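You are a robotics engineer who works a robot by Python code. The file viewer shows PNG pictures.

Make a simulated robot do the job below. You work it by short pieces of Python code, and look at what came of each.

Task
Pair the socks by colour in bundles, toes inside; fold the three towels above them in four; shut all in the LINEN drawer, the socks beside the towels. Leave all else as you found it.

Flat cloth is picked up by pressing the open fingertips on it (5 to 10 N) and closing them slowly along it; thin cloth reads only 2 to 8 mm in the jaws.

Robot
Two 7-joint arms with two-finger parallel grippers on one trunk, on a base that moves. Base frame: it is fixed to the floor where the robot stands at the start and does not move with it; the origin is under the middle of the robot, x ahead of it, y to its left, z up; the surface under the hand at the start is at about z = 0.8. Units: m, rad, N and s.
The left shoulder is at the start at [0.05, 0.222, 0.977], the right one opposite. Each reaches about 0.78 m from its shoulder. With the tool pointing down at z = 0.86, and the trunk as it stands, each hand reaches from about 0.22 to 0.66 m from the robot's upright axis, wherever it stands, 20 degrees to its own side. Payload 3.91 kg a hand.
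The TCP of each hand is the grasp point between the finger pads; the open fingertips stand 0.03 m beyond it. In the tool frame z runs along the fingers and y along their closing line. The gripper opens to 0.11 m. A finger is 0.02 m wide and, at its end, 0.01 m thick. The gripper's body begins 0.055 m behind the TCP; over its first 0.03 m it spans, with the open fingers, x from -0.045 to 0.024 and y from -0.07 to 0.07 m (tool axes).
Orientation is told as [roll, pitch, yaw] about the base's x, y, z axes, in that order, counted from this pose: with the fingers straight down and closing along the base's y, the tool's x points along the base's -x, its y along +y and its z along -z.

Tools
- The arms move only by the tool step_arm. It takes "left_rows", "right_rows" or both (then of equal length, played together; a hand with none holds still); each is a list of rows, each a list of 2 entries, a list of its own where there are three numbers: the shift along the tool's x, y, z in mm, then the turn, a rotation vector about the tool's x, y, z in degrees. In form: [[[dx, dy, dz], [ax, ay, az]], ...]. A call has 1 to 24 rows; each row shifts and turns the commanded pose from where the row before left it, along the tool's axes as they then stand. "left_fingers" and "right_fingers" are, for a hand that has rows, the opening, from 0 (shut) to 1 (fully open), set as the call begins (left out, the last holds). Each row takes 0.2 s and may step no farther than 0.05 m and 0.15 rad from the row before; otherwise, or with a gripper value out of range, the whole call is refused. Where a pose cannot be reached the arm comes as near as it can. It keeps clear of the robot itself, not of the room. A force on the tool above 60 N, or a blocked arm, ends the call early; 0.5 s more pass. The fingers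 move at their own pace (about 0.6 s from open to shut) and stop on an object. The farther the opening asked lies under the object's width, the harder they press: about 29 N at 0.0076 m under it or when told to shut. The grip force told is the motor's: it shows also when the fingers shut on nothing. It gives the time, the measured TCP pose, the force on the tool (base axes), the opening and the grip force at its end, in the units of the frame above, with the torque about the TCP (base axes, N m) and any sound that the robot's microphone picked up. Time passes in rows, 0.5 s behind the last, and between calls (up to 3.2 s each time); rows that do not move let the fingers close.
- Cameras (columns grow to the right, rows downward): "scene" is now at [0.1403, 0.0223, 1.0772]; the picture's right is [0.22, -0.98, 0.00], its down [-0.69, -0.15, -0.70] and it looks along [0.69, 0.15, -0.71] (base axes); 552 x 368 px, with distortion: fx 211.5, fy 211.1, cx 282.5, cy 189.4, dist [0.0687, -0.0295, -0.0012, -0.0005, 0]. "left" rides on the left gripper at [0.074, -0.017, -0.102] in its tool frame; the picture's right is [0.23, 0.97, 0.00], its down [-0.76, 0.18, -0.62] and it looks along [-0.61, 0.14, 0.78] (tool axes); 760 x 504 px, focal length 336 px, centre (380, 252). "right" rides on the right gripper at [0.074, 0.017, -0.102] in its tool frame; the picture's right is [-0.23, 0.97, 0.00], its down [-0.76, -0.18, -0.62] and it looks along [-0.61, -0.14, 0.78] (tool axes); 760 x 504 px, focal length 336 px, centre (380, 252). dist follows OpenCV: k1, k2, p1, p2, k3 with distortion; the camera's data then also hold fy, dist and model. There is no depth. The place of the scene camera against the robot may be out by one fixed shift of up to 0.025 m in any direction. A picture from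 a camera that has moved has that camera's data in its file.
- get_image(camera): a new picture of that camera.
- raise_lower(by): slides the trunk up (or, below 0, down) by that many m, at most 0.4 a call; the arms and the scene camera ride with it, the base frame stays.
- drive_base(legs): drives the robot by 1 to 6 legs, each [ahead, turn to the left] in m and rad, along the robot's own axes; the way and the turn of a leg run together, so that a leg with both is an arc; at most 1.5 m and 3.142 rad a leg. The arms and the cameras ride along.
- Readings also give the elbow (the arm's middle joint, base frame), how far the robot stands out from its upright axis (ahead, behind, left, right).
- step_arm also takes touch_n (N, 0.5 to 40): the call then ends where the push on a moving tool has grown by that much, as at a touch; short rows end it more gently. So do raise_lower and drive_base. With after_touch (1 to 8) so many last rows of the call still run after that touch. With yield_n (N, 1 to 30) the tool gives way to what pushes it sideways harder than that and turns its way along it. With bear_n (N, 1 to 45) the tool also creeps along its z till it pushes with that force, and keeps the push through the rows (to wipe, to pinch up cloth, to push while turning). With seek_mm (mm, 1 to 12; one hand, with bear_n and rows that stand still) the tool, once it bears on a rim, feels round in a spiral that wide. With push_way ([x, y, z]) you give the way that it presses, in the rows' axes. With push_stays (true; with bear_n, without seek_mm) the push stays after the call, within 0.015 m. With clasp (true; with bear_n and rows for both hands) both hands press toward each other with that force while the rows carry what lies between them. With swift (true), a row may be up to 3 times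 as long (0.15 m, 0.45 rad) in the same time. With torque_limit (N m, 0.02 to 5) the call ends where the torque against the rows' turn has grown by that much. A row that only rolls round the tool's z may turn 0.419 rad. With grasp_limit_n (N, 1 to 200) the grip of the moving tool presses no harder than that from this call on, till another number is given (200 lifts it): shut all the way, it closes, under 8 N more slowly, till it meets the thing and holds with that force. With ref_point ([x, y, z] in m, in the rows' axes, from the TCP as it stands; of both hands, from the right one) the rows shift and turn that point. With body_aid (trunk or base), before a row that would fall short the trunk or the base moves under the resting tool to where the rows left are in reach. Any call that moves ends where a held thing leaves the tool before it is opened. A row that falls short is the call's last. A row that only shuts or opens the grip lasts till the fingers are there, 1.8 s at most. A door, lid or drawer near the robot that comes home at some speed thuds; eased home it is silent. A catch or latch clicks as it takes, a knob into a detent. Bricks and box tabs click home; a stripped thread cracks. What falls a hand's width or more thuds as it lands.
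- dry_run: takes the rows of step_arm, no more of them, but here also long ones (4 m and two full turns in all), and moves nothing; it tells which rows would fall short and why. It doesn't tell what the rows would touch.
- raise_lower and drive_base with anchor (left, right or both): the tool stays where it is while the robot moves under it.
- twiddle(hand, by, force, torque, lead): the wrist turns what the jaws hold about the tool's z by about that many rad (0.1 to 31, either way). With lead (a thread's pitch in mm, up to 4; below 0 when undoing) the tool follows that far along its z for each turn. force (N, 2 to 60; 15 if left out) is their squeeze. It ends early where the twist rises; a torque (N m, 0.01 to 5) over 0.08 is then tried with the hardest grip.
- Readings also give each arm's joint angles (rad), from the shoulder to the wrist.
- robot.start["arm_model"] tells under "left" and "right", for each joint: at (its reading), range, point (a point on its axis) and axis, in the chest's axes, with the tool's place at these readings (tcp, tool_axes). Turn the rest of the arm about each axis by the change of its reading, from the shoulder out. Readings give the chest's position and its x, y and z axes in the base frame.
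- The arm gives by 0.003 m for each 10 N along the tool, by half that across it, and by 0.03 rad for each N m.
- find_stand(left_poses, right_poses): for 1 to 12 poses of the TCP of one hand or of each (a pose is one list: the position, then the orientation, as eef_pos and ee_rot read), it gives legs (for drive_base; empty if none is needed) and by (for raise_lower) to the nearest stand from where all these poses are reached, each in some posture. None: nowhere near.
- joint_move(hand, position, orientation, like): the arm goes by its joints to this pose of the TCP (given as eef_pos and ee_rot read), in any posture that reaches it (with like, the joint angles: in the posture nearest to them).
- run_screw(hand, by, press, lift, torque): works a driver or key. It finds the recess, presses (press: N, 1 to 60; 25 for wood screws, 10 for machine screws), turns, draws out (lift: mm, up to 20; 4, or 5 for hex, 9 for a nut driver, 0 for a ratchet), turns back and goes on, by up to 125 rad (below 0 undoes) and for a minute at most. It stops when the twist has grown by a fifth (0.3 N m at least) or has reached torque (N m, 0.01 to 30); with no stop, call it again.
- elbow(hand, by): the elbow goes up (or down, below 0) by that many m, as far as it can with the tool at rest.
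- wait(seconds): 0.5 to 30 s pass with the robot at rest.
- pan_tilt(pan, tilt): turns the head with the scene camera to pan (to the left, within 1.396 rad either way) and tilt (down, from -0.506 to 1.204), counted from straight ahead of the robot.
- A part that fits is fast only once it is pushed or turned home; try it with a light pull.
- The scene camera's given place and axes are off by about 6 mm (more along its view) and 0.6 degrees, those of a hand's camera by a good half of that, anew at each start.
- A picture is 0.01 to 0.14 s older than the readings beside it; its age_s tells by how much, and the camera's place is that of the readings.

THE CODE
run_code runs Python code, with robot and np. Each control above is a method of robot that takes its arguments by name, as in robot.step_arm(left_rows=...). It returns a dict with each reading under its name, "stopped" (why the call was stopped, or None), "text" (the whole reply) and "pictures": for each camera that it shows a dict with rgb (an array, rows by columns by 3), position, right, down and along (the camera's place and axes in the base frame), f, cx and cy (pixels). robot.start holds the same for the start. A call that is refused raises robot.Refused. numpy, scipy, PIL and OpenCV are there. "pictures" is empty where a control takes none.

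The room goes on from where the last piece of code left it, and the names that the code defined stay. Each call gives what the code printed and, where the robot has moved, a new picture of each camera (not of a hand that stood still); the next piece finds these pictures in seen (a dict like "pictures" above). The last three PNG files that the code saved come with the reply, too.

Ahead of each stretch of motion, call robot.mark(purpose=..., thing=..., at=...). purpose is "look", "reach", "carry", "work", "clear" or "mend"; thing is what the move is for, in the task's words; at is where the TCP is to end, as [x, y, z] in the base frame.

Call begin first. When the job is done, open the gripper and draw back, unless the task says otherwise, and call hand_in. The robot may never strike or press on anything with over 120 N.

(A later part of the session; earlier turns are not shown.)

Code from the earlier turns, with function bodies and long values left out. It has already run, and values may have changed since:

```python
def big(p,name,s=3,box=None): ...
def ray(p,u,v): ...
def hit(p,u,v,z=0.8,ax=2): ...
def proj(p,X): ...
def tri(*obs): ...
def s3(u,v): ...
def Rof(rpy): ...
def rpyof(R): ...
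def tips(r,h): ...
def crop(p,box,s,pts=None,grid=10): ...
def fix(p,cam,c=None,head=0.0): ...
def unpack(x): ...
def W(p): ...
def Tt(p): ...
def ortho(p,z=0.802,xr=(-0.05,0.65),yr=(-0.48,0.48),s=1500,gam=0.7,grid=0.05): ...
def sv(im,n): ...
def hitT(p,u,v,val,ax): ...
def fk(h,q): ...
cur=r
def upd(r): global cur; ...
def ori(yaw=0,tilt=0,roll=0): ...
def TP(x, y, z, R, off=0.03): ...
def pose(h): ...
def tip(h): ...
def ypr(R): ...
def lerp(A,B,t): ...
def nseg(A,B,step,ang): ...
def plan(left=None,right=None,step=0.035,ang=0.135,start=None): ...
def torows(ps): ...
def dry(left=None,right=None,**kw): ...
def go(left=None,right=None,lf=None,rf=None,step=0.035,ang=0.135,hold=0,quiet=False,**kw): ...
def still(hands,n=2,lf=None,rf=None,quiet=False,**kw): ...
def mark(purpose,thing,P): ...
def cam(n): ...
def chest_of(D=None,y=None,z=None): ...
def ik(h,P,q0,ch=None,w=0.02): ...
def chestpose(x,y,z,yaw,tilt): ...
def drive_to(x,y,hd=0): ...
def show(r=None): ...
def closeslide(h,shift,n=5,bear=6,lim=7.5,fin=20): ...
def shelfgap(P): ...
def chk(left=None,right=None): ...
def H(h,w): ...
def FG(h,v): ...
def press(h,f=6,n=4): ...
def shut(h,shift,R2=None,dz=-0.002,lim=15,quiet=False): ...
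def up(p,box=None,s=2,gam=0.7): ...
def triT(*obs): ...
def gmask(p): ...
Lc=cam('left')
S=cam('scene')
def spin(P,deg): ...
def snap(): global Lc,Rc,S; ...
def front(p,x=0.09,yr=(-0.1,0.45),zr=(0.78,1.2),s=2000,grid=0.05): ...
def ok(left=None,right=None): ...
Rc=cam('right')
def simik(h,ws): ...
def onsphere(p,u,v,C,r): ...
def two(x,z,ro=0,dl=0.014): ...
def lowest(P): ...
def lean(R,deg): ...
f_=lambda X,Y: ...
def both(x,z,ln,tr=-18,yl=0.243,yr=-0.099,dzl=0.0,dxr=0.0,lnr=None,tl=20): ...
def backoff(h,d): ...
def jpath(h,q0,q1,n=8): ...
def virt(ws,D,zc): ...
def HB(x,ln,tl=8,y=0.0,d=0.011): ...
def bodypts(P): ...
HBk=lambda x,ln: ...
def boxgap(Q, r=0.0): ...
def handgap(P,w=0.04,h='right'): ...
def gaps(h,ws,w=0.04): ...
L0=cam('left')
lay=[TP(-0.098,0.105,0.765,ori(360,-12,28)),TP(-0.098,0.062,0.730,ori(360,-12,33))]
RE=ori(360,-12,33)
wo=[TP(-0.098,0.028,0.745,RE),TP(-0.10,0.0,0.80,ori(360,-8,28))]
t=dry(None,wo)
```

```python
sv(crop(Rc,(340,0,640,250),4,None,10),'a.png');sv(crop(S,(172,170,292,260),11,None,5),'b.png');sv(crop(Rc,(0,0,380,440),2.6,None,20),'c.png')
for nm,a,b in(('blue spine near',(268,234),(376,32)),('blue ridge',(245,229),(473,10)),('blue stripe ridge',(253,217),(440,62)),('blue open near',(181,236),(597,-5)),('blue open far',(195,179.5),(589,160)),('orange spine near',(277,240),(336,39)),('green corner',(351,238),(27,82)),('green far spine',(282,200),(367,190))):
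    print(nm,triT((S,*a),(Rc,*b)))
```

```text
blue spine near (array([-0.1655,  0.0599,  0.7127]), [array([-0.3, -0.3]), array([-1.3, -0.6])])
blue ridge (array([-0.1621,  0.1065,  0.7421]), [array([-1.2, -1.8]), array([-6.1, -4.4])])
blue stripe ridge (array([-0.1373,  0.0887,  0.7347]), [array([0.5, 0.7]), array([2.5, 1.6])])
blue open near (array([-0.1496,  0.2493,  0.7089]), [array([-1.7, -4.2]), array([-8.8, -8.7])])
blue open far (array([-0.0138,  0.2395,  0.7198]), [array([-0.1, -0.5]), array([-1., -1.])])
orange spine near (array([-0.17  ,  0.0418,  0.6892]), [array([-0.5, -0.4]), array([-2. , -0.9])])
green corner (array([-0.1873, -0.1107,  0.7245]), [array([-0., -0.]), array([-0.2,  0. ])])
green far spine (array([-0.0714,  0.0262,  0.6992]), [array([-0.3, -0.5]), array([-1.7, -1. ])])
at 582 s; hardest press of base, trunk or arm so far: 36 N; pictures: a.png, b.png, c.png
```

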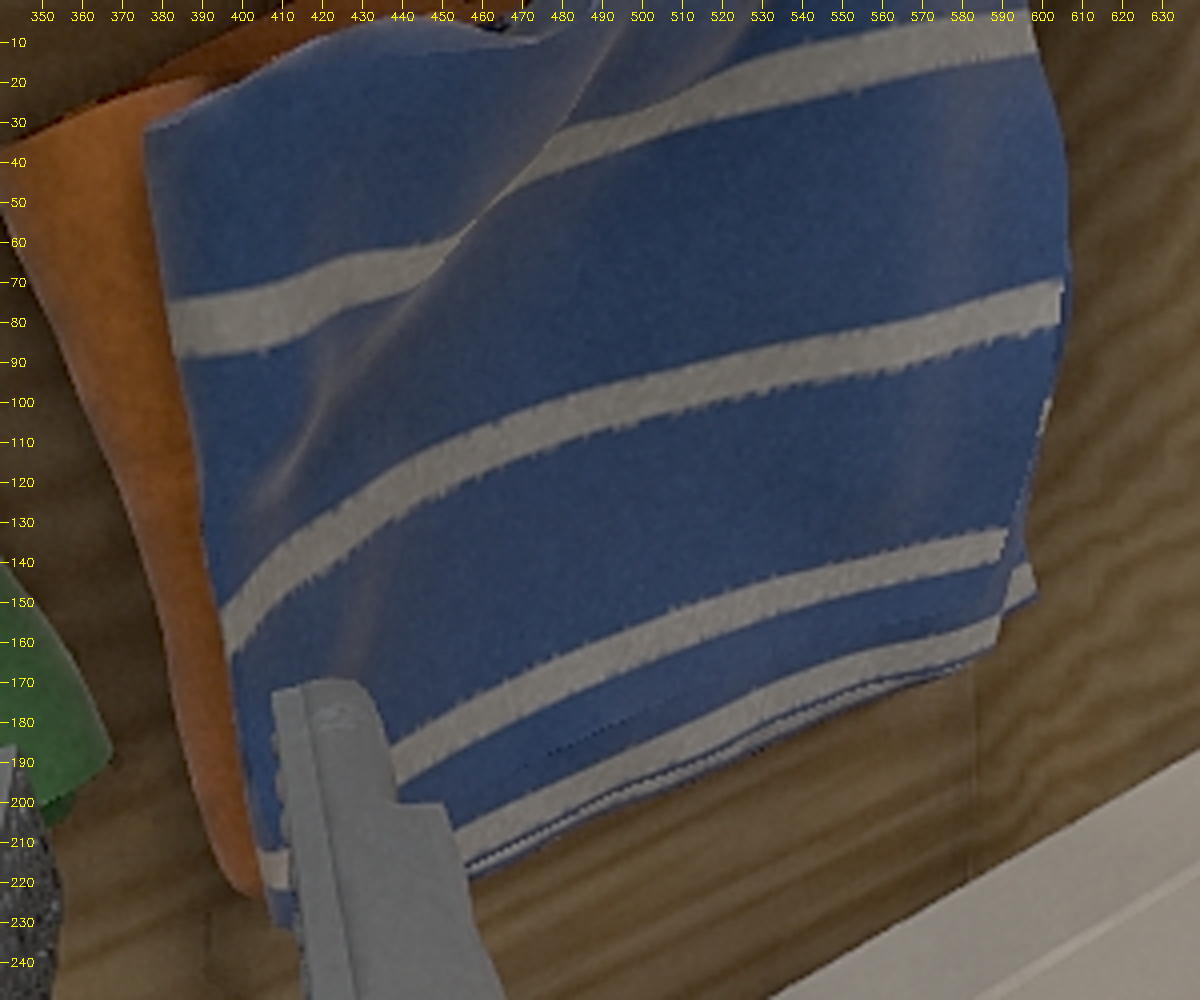

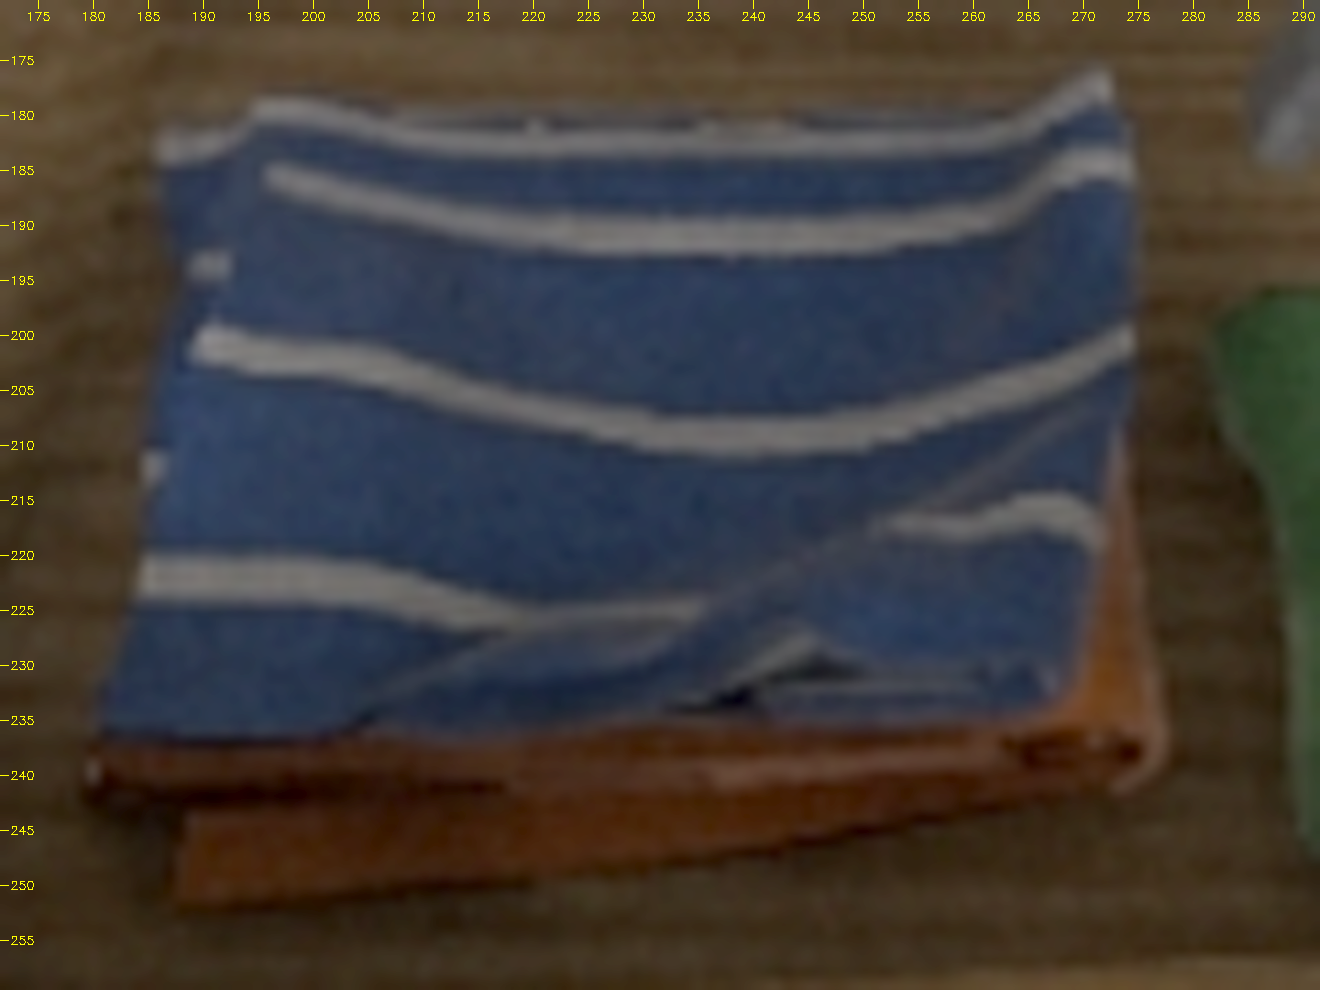

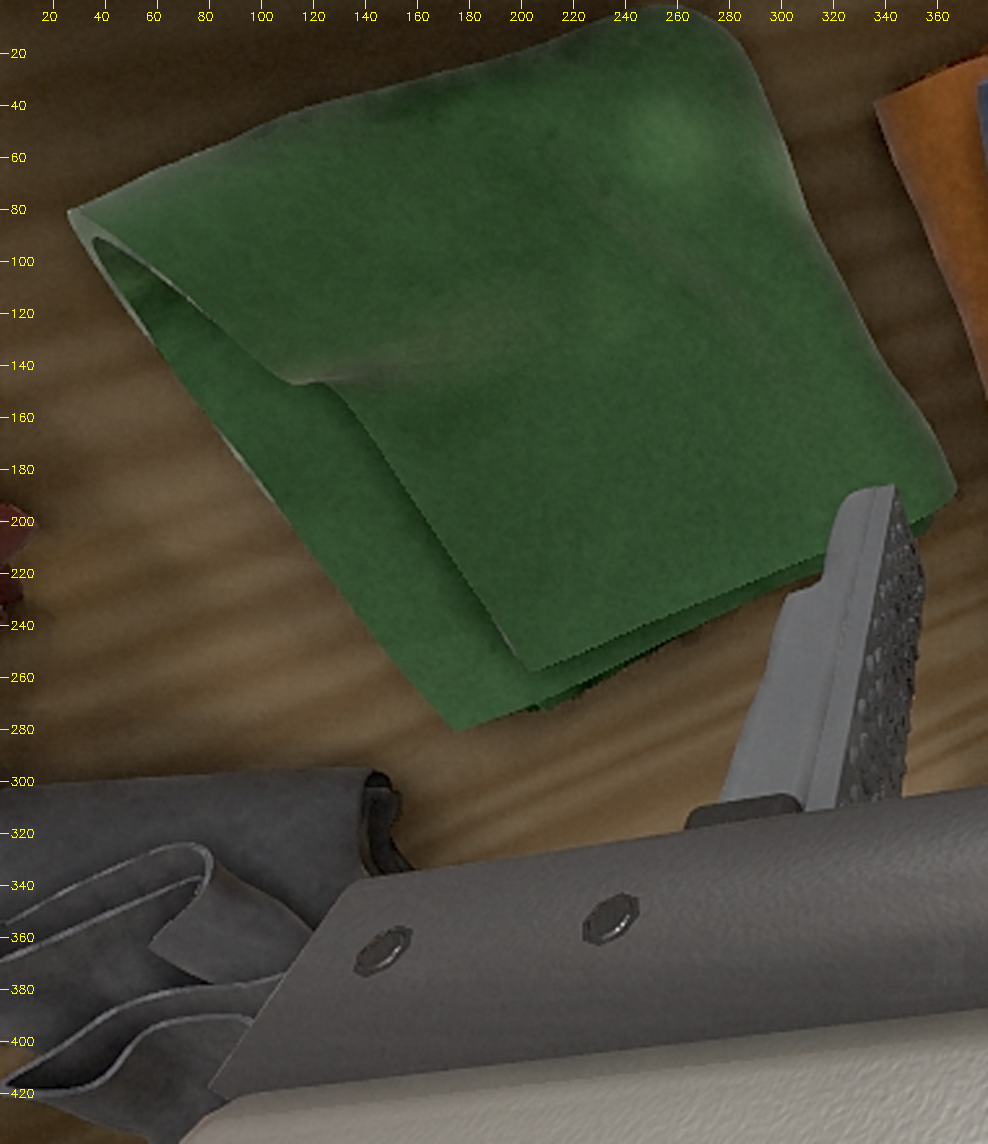

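```python
sv(ortho(S,0.712,(-0.24,0.06),(-0.30,0.30),2300,0.55,0.02),'a.png')
sv(ortho(Rc,0.712,(-0.2,0.03),(0.02,0.29),3600,0.5,0.02),'b.png')
print('grey cuff',triT((S,360,174),(Rc,72,326)),triT((S,383,179),(Rc,3,356)))
print('stripe ends',triT((S,196,186),(Rc,590,136)),triT((S,189.5,201),(Rc,605,76)),triT((S,184.5,222),(Rc,597,6)))
```

```text
grey cuff (array([-0.1221, -0.1042,  0.8467]), [array([-3.4,  1.6]), array([-26.7,  21.2])]) (array([-0.0995, -0.1656,  0.7927]), [array([-6.1,  3.6]), array([-38. ,  33.6])])
stripe ends (array([-0.0408,  0.2293,  0.728 ]), [array([-0.1, -0.4]), array([-0.8, -0.8])]) (array([-0.0887,  0.2313,  0.7374]), [array([-0.2, -0.5]), array([-1.2, -1.1])]) (array([-0.1361,  0.235 ,  0.7271]), [array([-0. , -0.1]), array([-0.1, -0.1])])
at 582 s; hardest press of base, trunk or arm so far: 36 N; pictures: a.png, b.png
```

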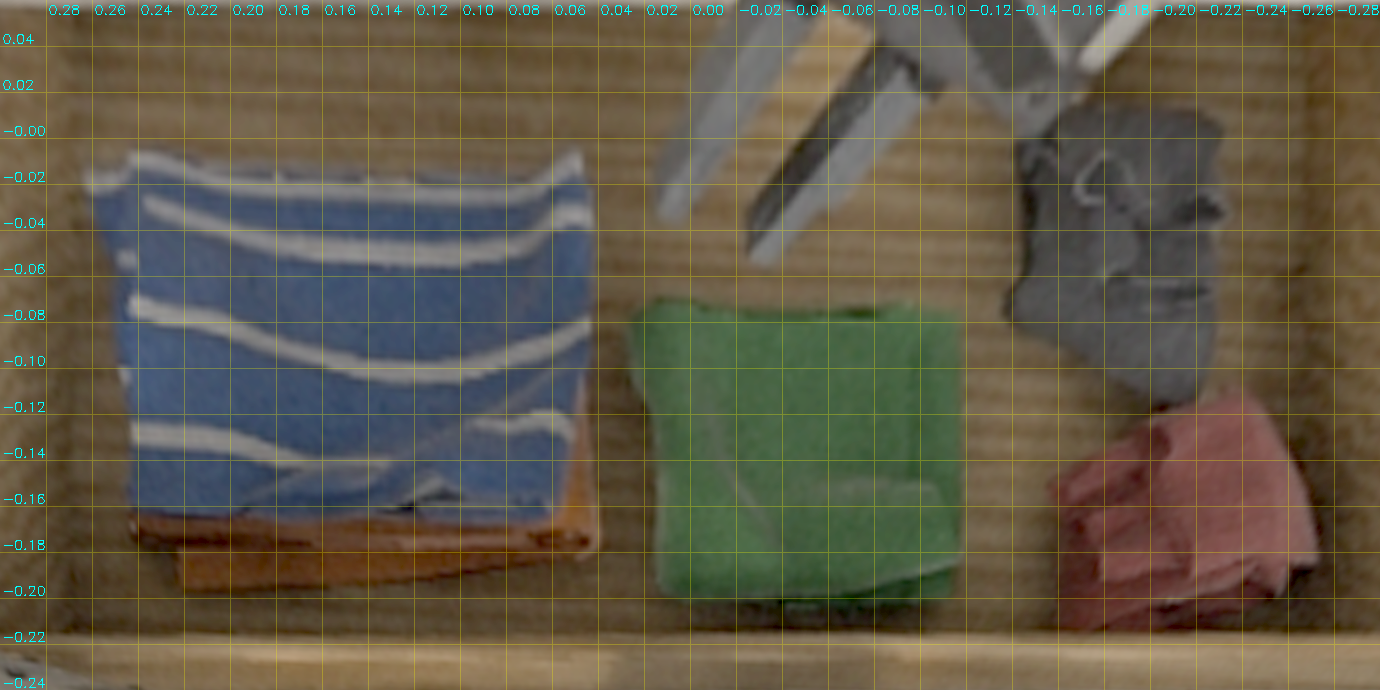

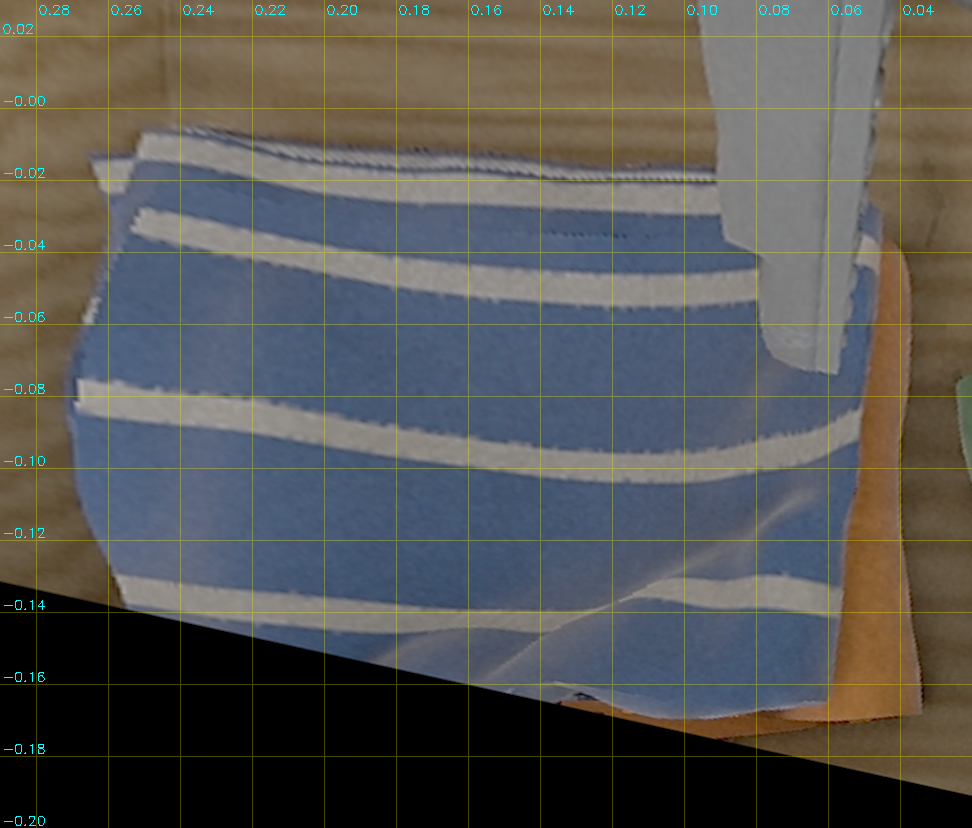

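```python
print(triT((S,366,192),(Rc,78,328)),triT((S,384,179),(Rc,2,418)))
print('outer loop top: S ray at z',[np.round(hitT(S,360,173,z,2),3) for z in(0.73,0.745,0.76)])
print(triT((S,360,173),(L0,165,40)),triT((S,357,178),(L0,170,72)),triT((S,385,190),(L0,301,22)))
print('red',triT((S,388,211),(L0,362,135)),triT((S,427,236),(L0,466,70)),triT((S,400,237),(L0,454,165)))
HBk=lambda x,ln:HB(x,ln,14,0.018,0.011)
Lw=[HBk(-0.235,24),HBk(-0.14,37),HBk(-0.045,42)]
Rw=[TP(-0.08,-0.12,0.86,ori(360,-3,15)),TP(-0.06,-0.25,0.89,ori(360,0,0)),TP(-0.06,-0.28,0.90,ori(360,0,0))]
simik('left',Lw);simik('right',Rw);dry(Lw,Rw)
```

```text
(array([-0.0737, -0.1715,  0.7193]), [array([-1.2,  0.6]), array([-5. ,  4.3])]) (array([-0.0541, -0.213 ,  0.7407]), [array([-0.7,  0.9]), array([-2.8,  5.3])])
outer loop top: S ray at z [array([-0.022, -0.17 ,  0.73 ]), array([-0.034, -0.163,  0.745]), array([-0.046, -0.155,  0.76 ])]
(array([-0.0305, -0.1671,  0.7392]), [array([0.8, 0.3]), array([-4. ,  1.4])]) (array([-0.0366, -0.1588,  0.7296]), [array([-0.2, -0.1]), array([ 1.1, -0.3])]) (array([-0.0765, -0.2163,  0.7309]), [array([ 1.2, -0. ]), array([-3.2,  3.3])])
red (array([-0.1361, -0.1896,  0.7414]), [array([-3.2, -0.4]), array([ 8.4, -6. ])]) (array([-0.1821, -0.2745,  0.7087]), [array([-0.1, -0. ]), array([ 0.1, -0.1])]) (array([-0.1948, -0.2013,  0.7398]), [array([ 0.6, -0. ]), array([-1.3,  1.1])])
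left q [ 0.93  0.36 -1.64  1.8   0.16 -1.18  0.04] maxerr 0.0 elb [-0.22  0.35  0.91] wrist [-0.18  0.07  0.86] wrist zmin 0.855
right q [ 1.44  1.12 -1.26  1.8  -1.59  1.77 -2.47] maxerr 0.0 elb [-0.29 -0.44  1.06] wrist [-0.06 -0.28  1.12] wrist zmin 1.005
DRY every row is in reach
at 582 s; hardest press of base, trunk or arm so far: 36 N; pictures: scene
```

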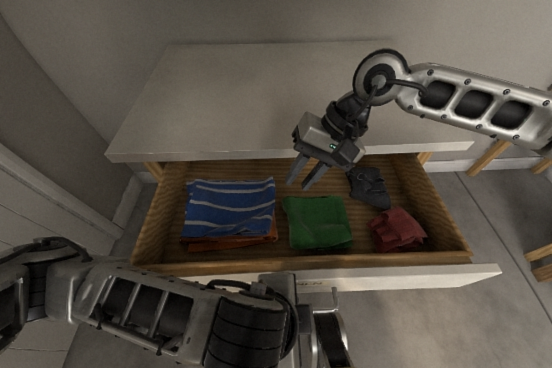

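```python
Rw=[TP(-0.09,-0.13,0.865,ori(360,-3,15)),TP(-0.09,-0.25,0.89,ori(360,0,0)),TP(-0.09,-0.29,0.90,ori(360,0,0))]
t=dry(Lw,Rw);assert 'every row' in t
mark('work','LINEN drawer',HBk(-0.029,42))
still(['left'],2,lf=0,grasp_limit_n=200,quiet=True)
go(Lw[:1],Rw[:1],rf=1.0,step=0.018,quiet=True);show()
S1=cam('scene')
if abs(cur['left_ft_force'][0])<20:
    go(Lw[1:],Rw[1:],step=0.016)
snap();sv(crop(S1,(110,130,490,280),3.5,None,20),'a.png')
```

```text
DRY every row is in reach
t 585.3 stopped: None
  left tip [-0.2317  0.0154  0.6947] ypr [-95.4  12.8  24.2] F [-3.5, 1.5, 1.6] w 0.0096 g 28.6 q [0.73, 0.36, -1.69, 2.21, 0.24, -1.57, 0.18] elb [-0.26  0.35  0.86]
  right tip [-0.0895 -0.1304  0.8661] ypr [-0.1 -3.3 15.1] F [0.5, 0.8, 0.1] w 0.1099 g 0.1 q [1.29, 0.94, -1.23, 1.94, -1.48, 1.55, -2.15] elb [-0.25 -0.41  1.03]
rows 14
t 588.5 stopped: None
  left tip [-0.037   0.0155  0.6961] ypr [-99.2  10.3  42.7] F [-1.0, 4.4, 1.5] w 0.0096 g 29.1 q [0.93, 0.36, -1.64, 1.8, 0.17, -1.18, 0.04] elb [-0.22  0.35  0.91]
  right tip [-0.0892 -0.2898  0.9008] ypr [ 0.4 -0.  -0.1] F [1.6, 0.5, 0.0] w 0.1099 g 0.0 q [1.38, 1.22, -1.2, 1.92, -1.57, 1.78, -2.46] elb [-0.32 -0.45  1.06]
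at 588 s; hardest press of base, trunk or arm so far: 36 N; pictures: scene, right, left, a.png
```

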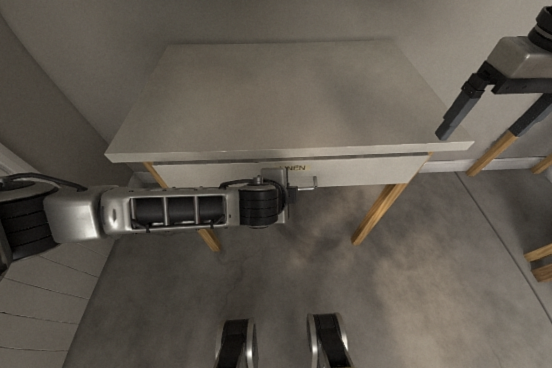

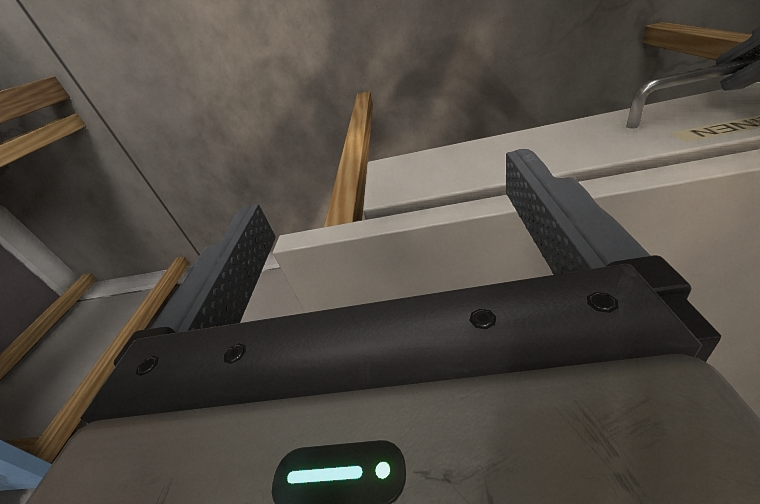

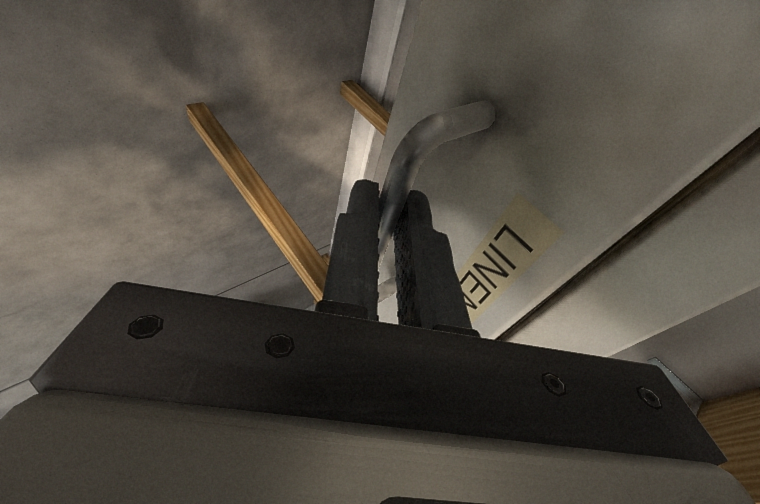

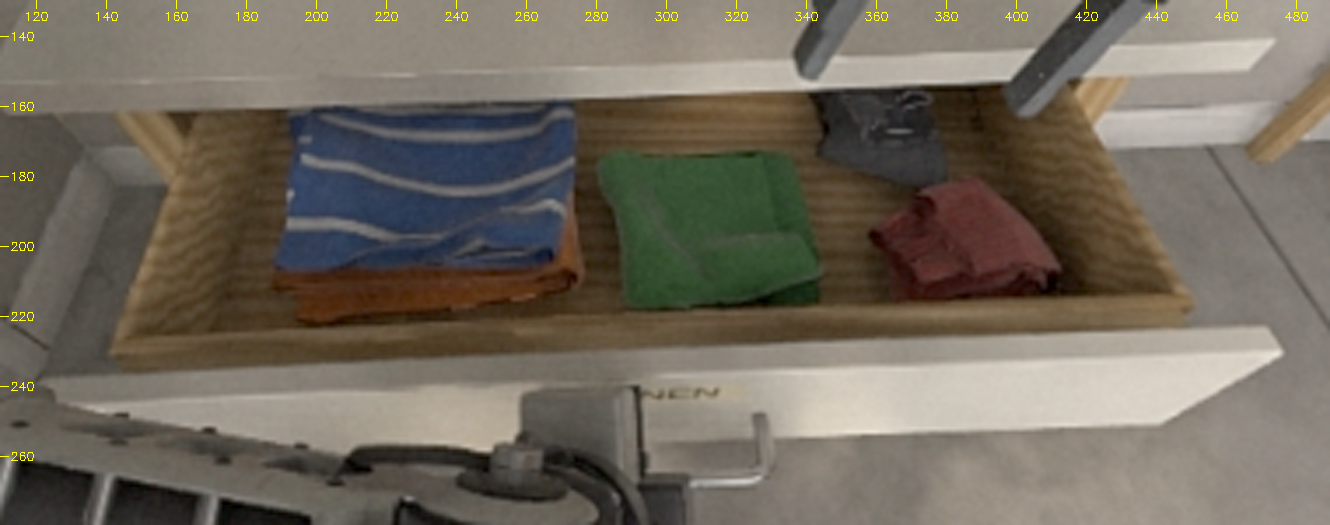

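```python
show()
print(HBk(-0.045,42)); print(HBk(-0.026,42))
print(tip('left'))
```

```text
t 588.5 stopped: None
  left tip [-0.037   0.0155  0.6961] ypr [-99.2  10.3  42.7] F [-1.0, 4.4, 1.5] w 0.0096 g 29.1 q [0.93, 0.36, -1.64, 1.8, 0.17, -1.18, 0.04] elb [-0.22  0.35  0.91]
  right tip [-0.0892 -0.2898  0.9008] ypr [ 0.4 -0.  -0.1] F [1.6, 0.5, 0.0] w 0.1099 g 0.0 q [1.38, 1.22, -1.2, 1.92, -1.57, 1.78, -2.46] elb [-0.32 -0.45  1.06]
(array([0.4549, 0.1774, 0.7182]), array([[ 0.2679,  0.7386,  0.6186],
       [ 0.9465, -0.082 , -0.312 ],
       [-0.1798,  0.6691, -0.7211]]))
(array([0.4738, 0.1753, 0.7182]), array([[ 0.2679,  0.7386,  0.6186],
       [ 0.9465, -0.082 , -0.312 ],
       [-0.1798,  0.6691, -0.7211]]))
[-0.037   0.0155  0.6961]
at 588 s; hardest press of base, trunk or arm so far: 36 N; pictures: none, as the robot has not moved
```

```python
mark('work','LINEN drawer',HBk(-0.029,42))
r=go([HBk(-0.026,42)],None,step=0.004,touch_n=10)
print(r['text'])
```

```text
rows 5
t 589.9 stopped: None
  left tip [-0.0211  0.0155  0.6961] ypr [-99.3  10.3  42.6] F [-5.7, 6.1, 0.0] w 0.0096 g 29.1 q [0.94, 0.35, -1.62, 1.75, 0.2, -1.14, 0.01] elb [-0.21  0.35  0.91]
  right tip [-0.0893 -0.2895  0.9007] ypr [ 0.4 -0.  -0.1] F [1.7, 0.8, -0.2] w 0.1099 g 0.0 q [1.38, 1.22, -1.2, 1.92, -1.57, 1.78, -2.46] elb [-0.32 -0.45  1.06]
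  > heard: thud
time: 589.9
left_eef_pos: [0.4716, 0.1756, 0.7178]
left_ee_rot: [0.744, -0.18, -1.843]
left_ft_force: [-5.7, 6.1, 0.0]
left_moment: [-0.07, 0.18, 0.25]
left_gripper_width: 0.0096
left_grip_force: 29.1
left_joint angles: [0.944, 0.351, -1.623, 1.747, 0.199, -1.143, 0.009]
left_elbow: [0.336, 0.517, 0.908]
right_eef_pos: [0.3887, -0.1292, 0.9307]
right_ee_rot: [-0.002, 0.0, -0.103]
right_ft_force: [1.7, 0.8, -0.2]
right_moment: [-0.19, 0.23, 0.02]
right_gripper_width: 0.1099
right_grip_force: 0.0
right_joint angles: [1.384, 1.216, -1.201, 1.915, -1.567, 1.777, -2.456]
right_elbow: [0.142, -0.268, 1.062]
left joints allow a turn about the tool's z of: [4.014, -2.793]
trunk travel left (down, up): [-0.319, 0.163]
robot x, y, heading: [0.0278, 0.2421, -0.103]
stands out: [0.48, 0.29, 0.36, 0.56]
chest position: [0.0243, 0.2424, 1.077]
chest axes: [[0.9947, -0.103, 0.0001], [0.103, 0.9947, -0.0002], [-0.0001, 0.0003, 1.0]]
head pan, tilt: [-0.051, 0.949]
heard: thud
hardest press of base, trunk or arm so far: 36 N
stops so far: 1
at 590 s; hardest press of base, trunk or arm so far: 36 N; pictures: scene, left
```

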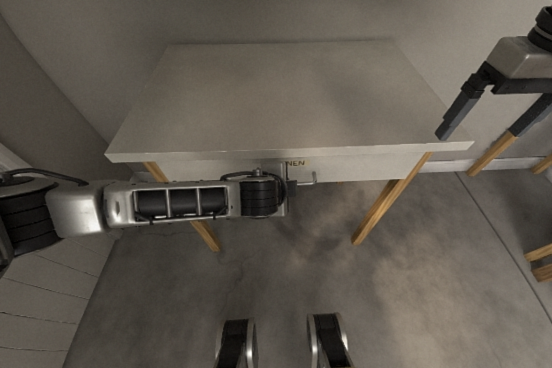

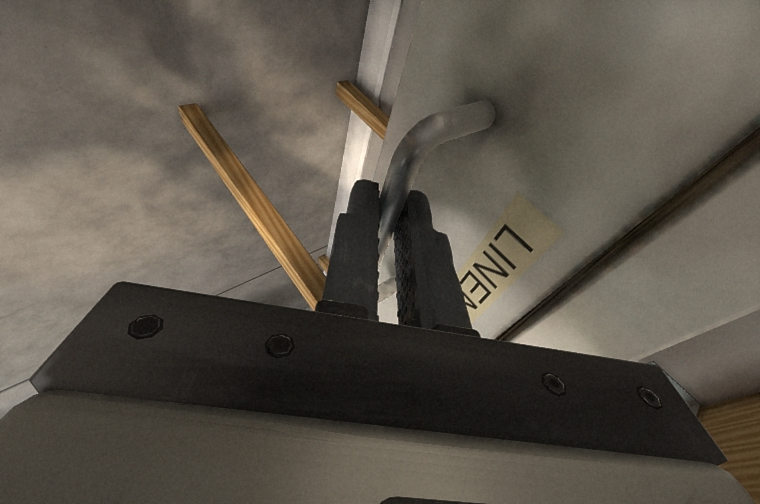

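```python
p,R=pose('left')
b1=backoff('left',0.05)
b2=(W(Tt(b1[0])+np.array([-0.04,0.04,0.06])),R)
print(Tt(b1[0]),Tt(b2[0]))
dry([b1,b2],None)
```

```text
[-0.0729  0.0346  0.754 ] [-0.1129  0.0746  0.814 ]
DRY every row is in reach
at 590 s; hardest press of base, trunk or arm so far: 36 N; pictures: scene
```

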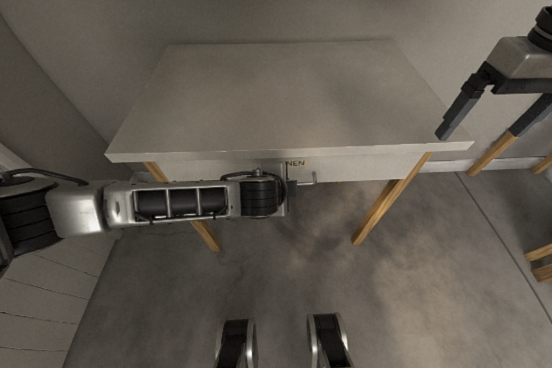

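```python
b2=(W(Tt(b1[0])+np.array([-0.06,0.05,0.08])),R)
t=dry([b1,b2],None)
mark('clear','LINEN drawer',b2)
still(['left'],2,lf=0.22)
r=go([b1],None,step=0.02)
if not r['stopped'] and 'every row' in t:
    r=go([b2],None,lf=1.0,step=0.03)
```

```text
DRY every row is in reach
t 591.1 stopped: None
  left tip [-0.0212  0.0156  0.6962] ypr [-99.2  10.4  42.6] F [0.5, 1.9, -0.1] w 0.0237 g 0.0 q [0.94, 0.35, -1.62, 1.75, 0.2, -1.14, 0.01] elb [-0.21  0.35  0.91]
  right tip [-0.0893 -0.2898  0.9004] ypr [ 0.4 -0.  -0.1] F [1.7, 0.8, -0.2] w 0.1099 g 0.0 q [1.38, 1.22, -1.2, 1.92, -1.57, 1.78, -2.46] elb [-0.32 -0.45  1.06]
rows 3
t 592.1 stopped: None
  left tip [-0.051   0.0261  0.7349] ypr [-100.3   10.4   43.1] F [3.3, 0.8, 0.8] w 0.0237 g 0.0 q [0.96, 0.43, -1.6, 1.96, 0.21, -1.27, 0.01] elb [-0.22  0.37  0.92]
  right tip [-0.0893 -0.2898  0.9005] ypr [ 0.4 -0.  -0.1] F [1.8, 0.5, 0.1] w 0.1099 g 0.1 q [1.38, 1.22, -1.2, 1.92, -1.57, 1.78, -2.46] elb [-0.32 -0.45  1.06]
rows 4
t 593.4 stopped: None
  left tip [-0.1137  0.0769  0.8116] ypr [-99.4  10.   42.7] F [3.0, 1.0, 0.7] w 0.1099 g 0.2 q [1.03, 0.6, -1.55, 2.39, 0.3, -1.54, 0.04] elb [-0.22  0.42  0.95]
  right tip [-0.0893 -0.2898  0.9003] ypr [ 0.4 -0.  -0.1] F [0.6, 0.4, -0.4] w 0.1099 g 0.2 q [1.38, 1.22, -1.2, 1.92, -1.57, 1.77, -2.46] elb [-0.32 -0.45  1.06]
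at 593 s; hardest press of base, trunk or arm so far: 36 N; pictures: scene, left
```

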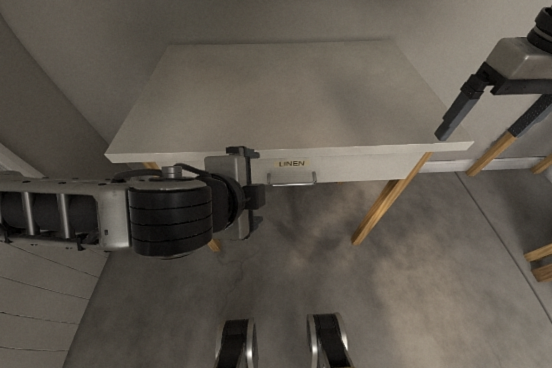

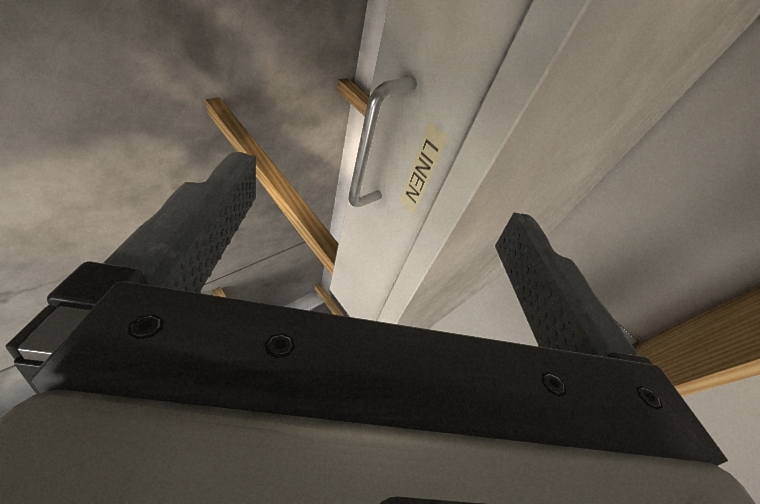

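```python
snap()
```

```text
at 593 s; hardest press of base, trunk or arm so far: 36 N; pictures: none, as the robot has not moved
```

```python
print('bar, left cam', np.round(hitT(Lc,362,150,0.7045,2),4), ' scene', np.round(hitT(S,291,184,0.7045,2),4))
print('tri',triT((Lc,412,84),(S,313,172)))
sv(crop(S,(90,20,490,220),3,grid=0),'a.png')
sv(crop(Rc,(0,0,760,504),1,grid=0),'b.png')
```

```text
bar, left cam [-0.0305  0.0047  0.7045]  scene [-0.0283  0.0004  0.7045]
tri (array([ 0.2179, -0.0942,  0.4941]), [array([-17.5,   6.7]), array([-4.3, -6.3])])
at 593 s; hardest press of base, trunk or arm so far: 36 N; pictures: a.png, b.png
```

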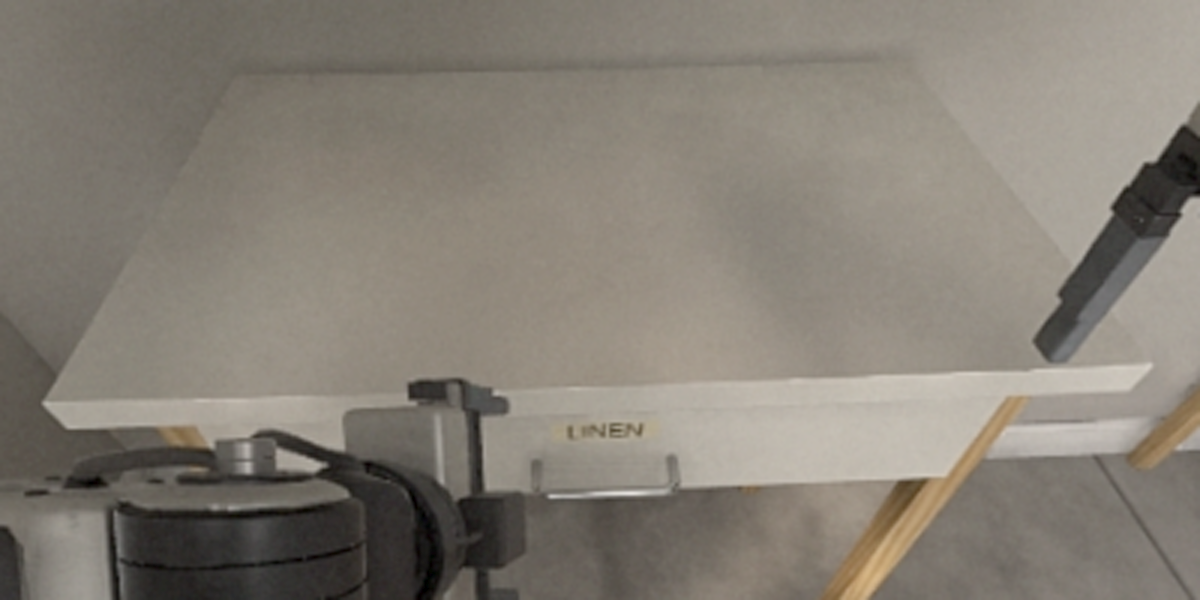

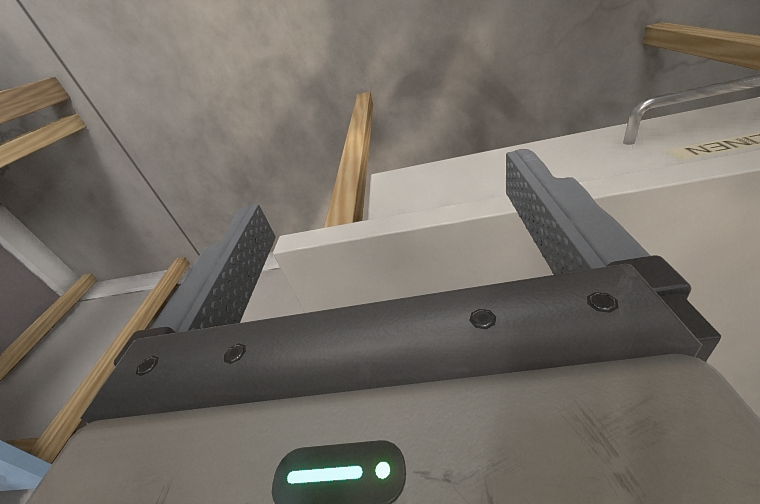

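Request:
hand_in()

```text
Handed in.
```

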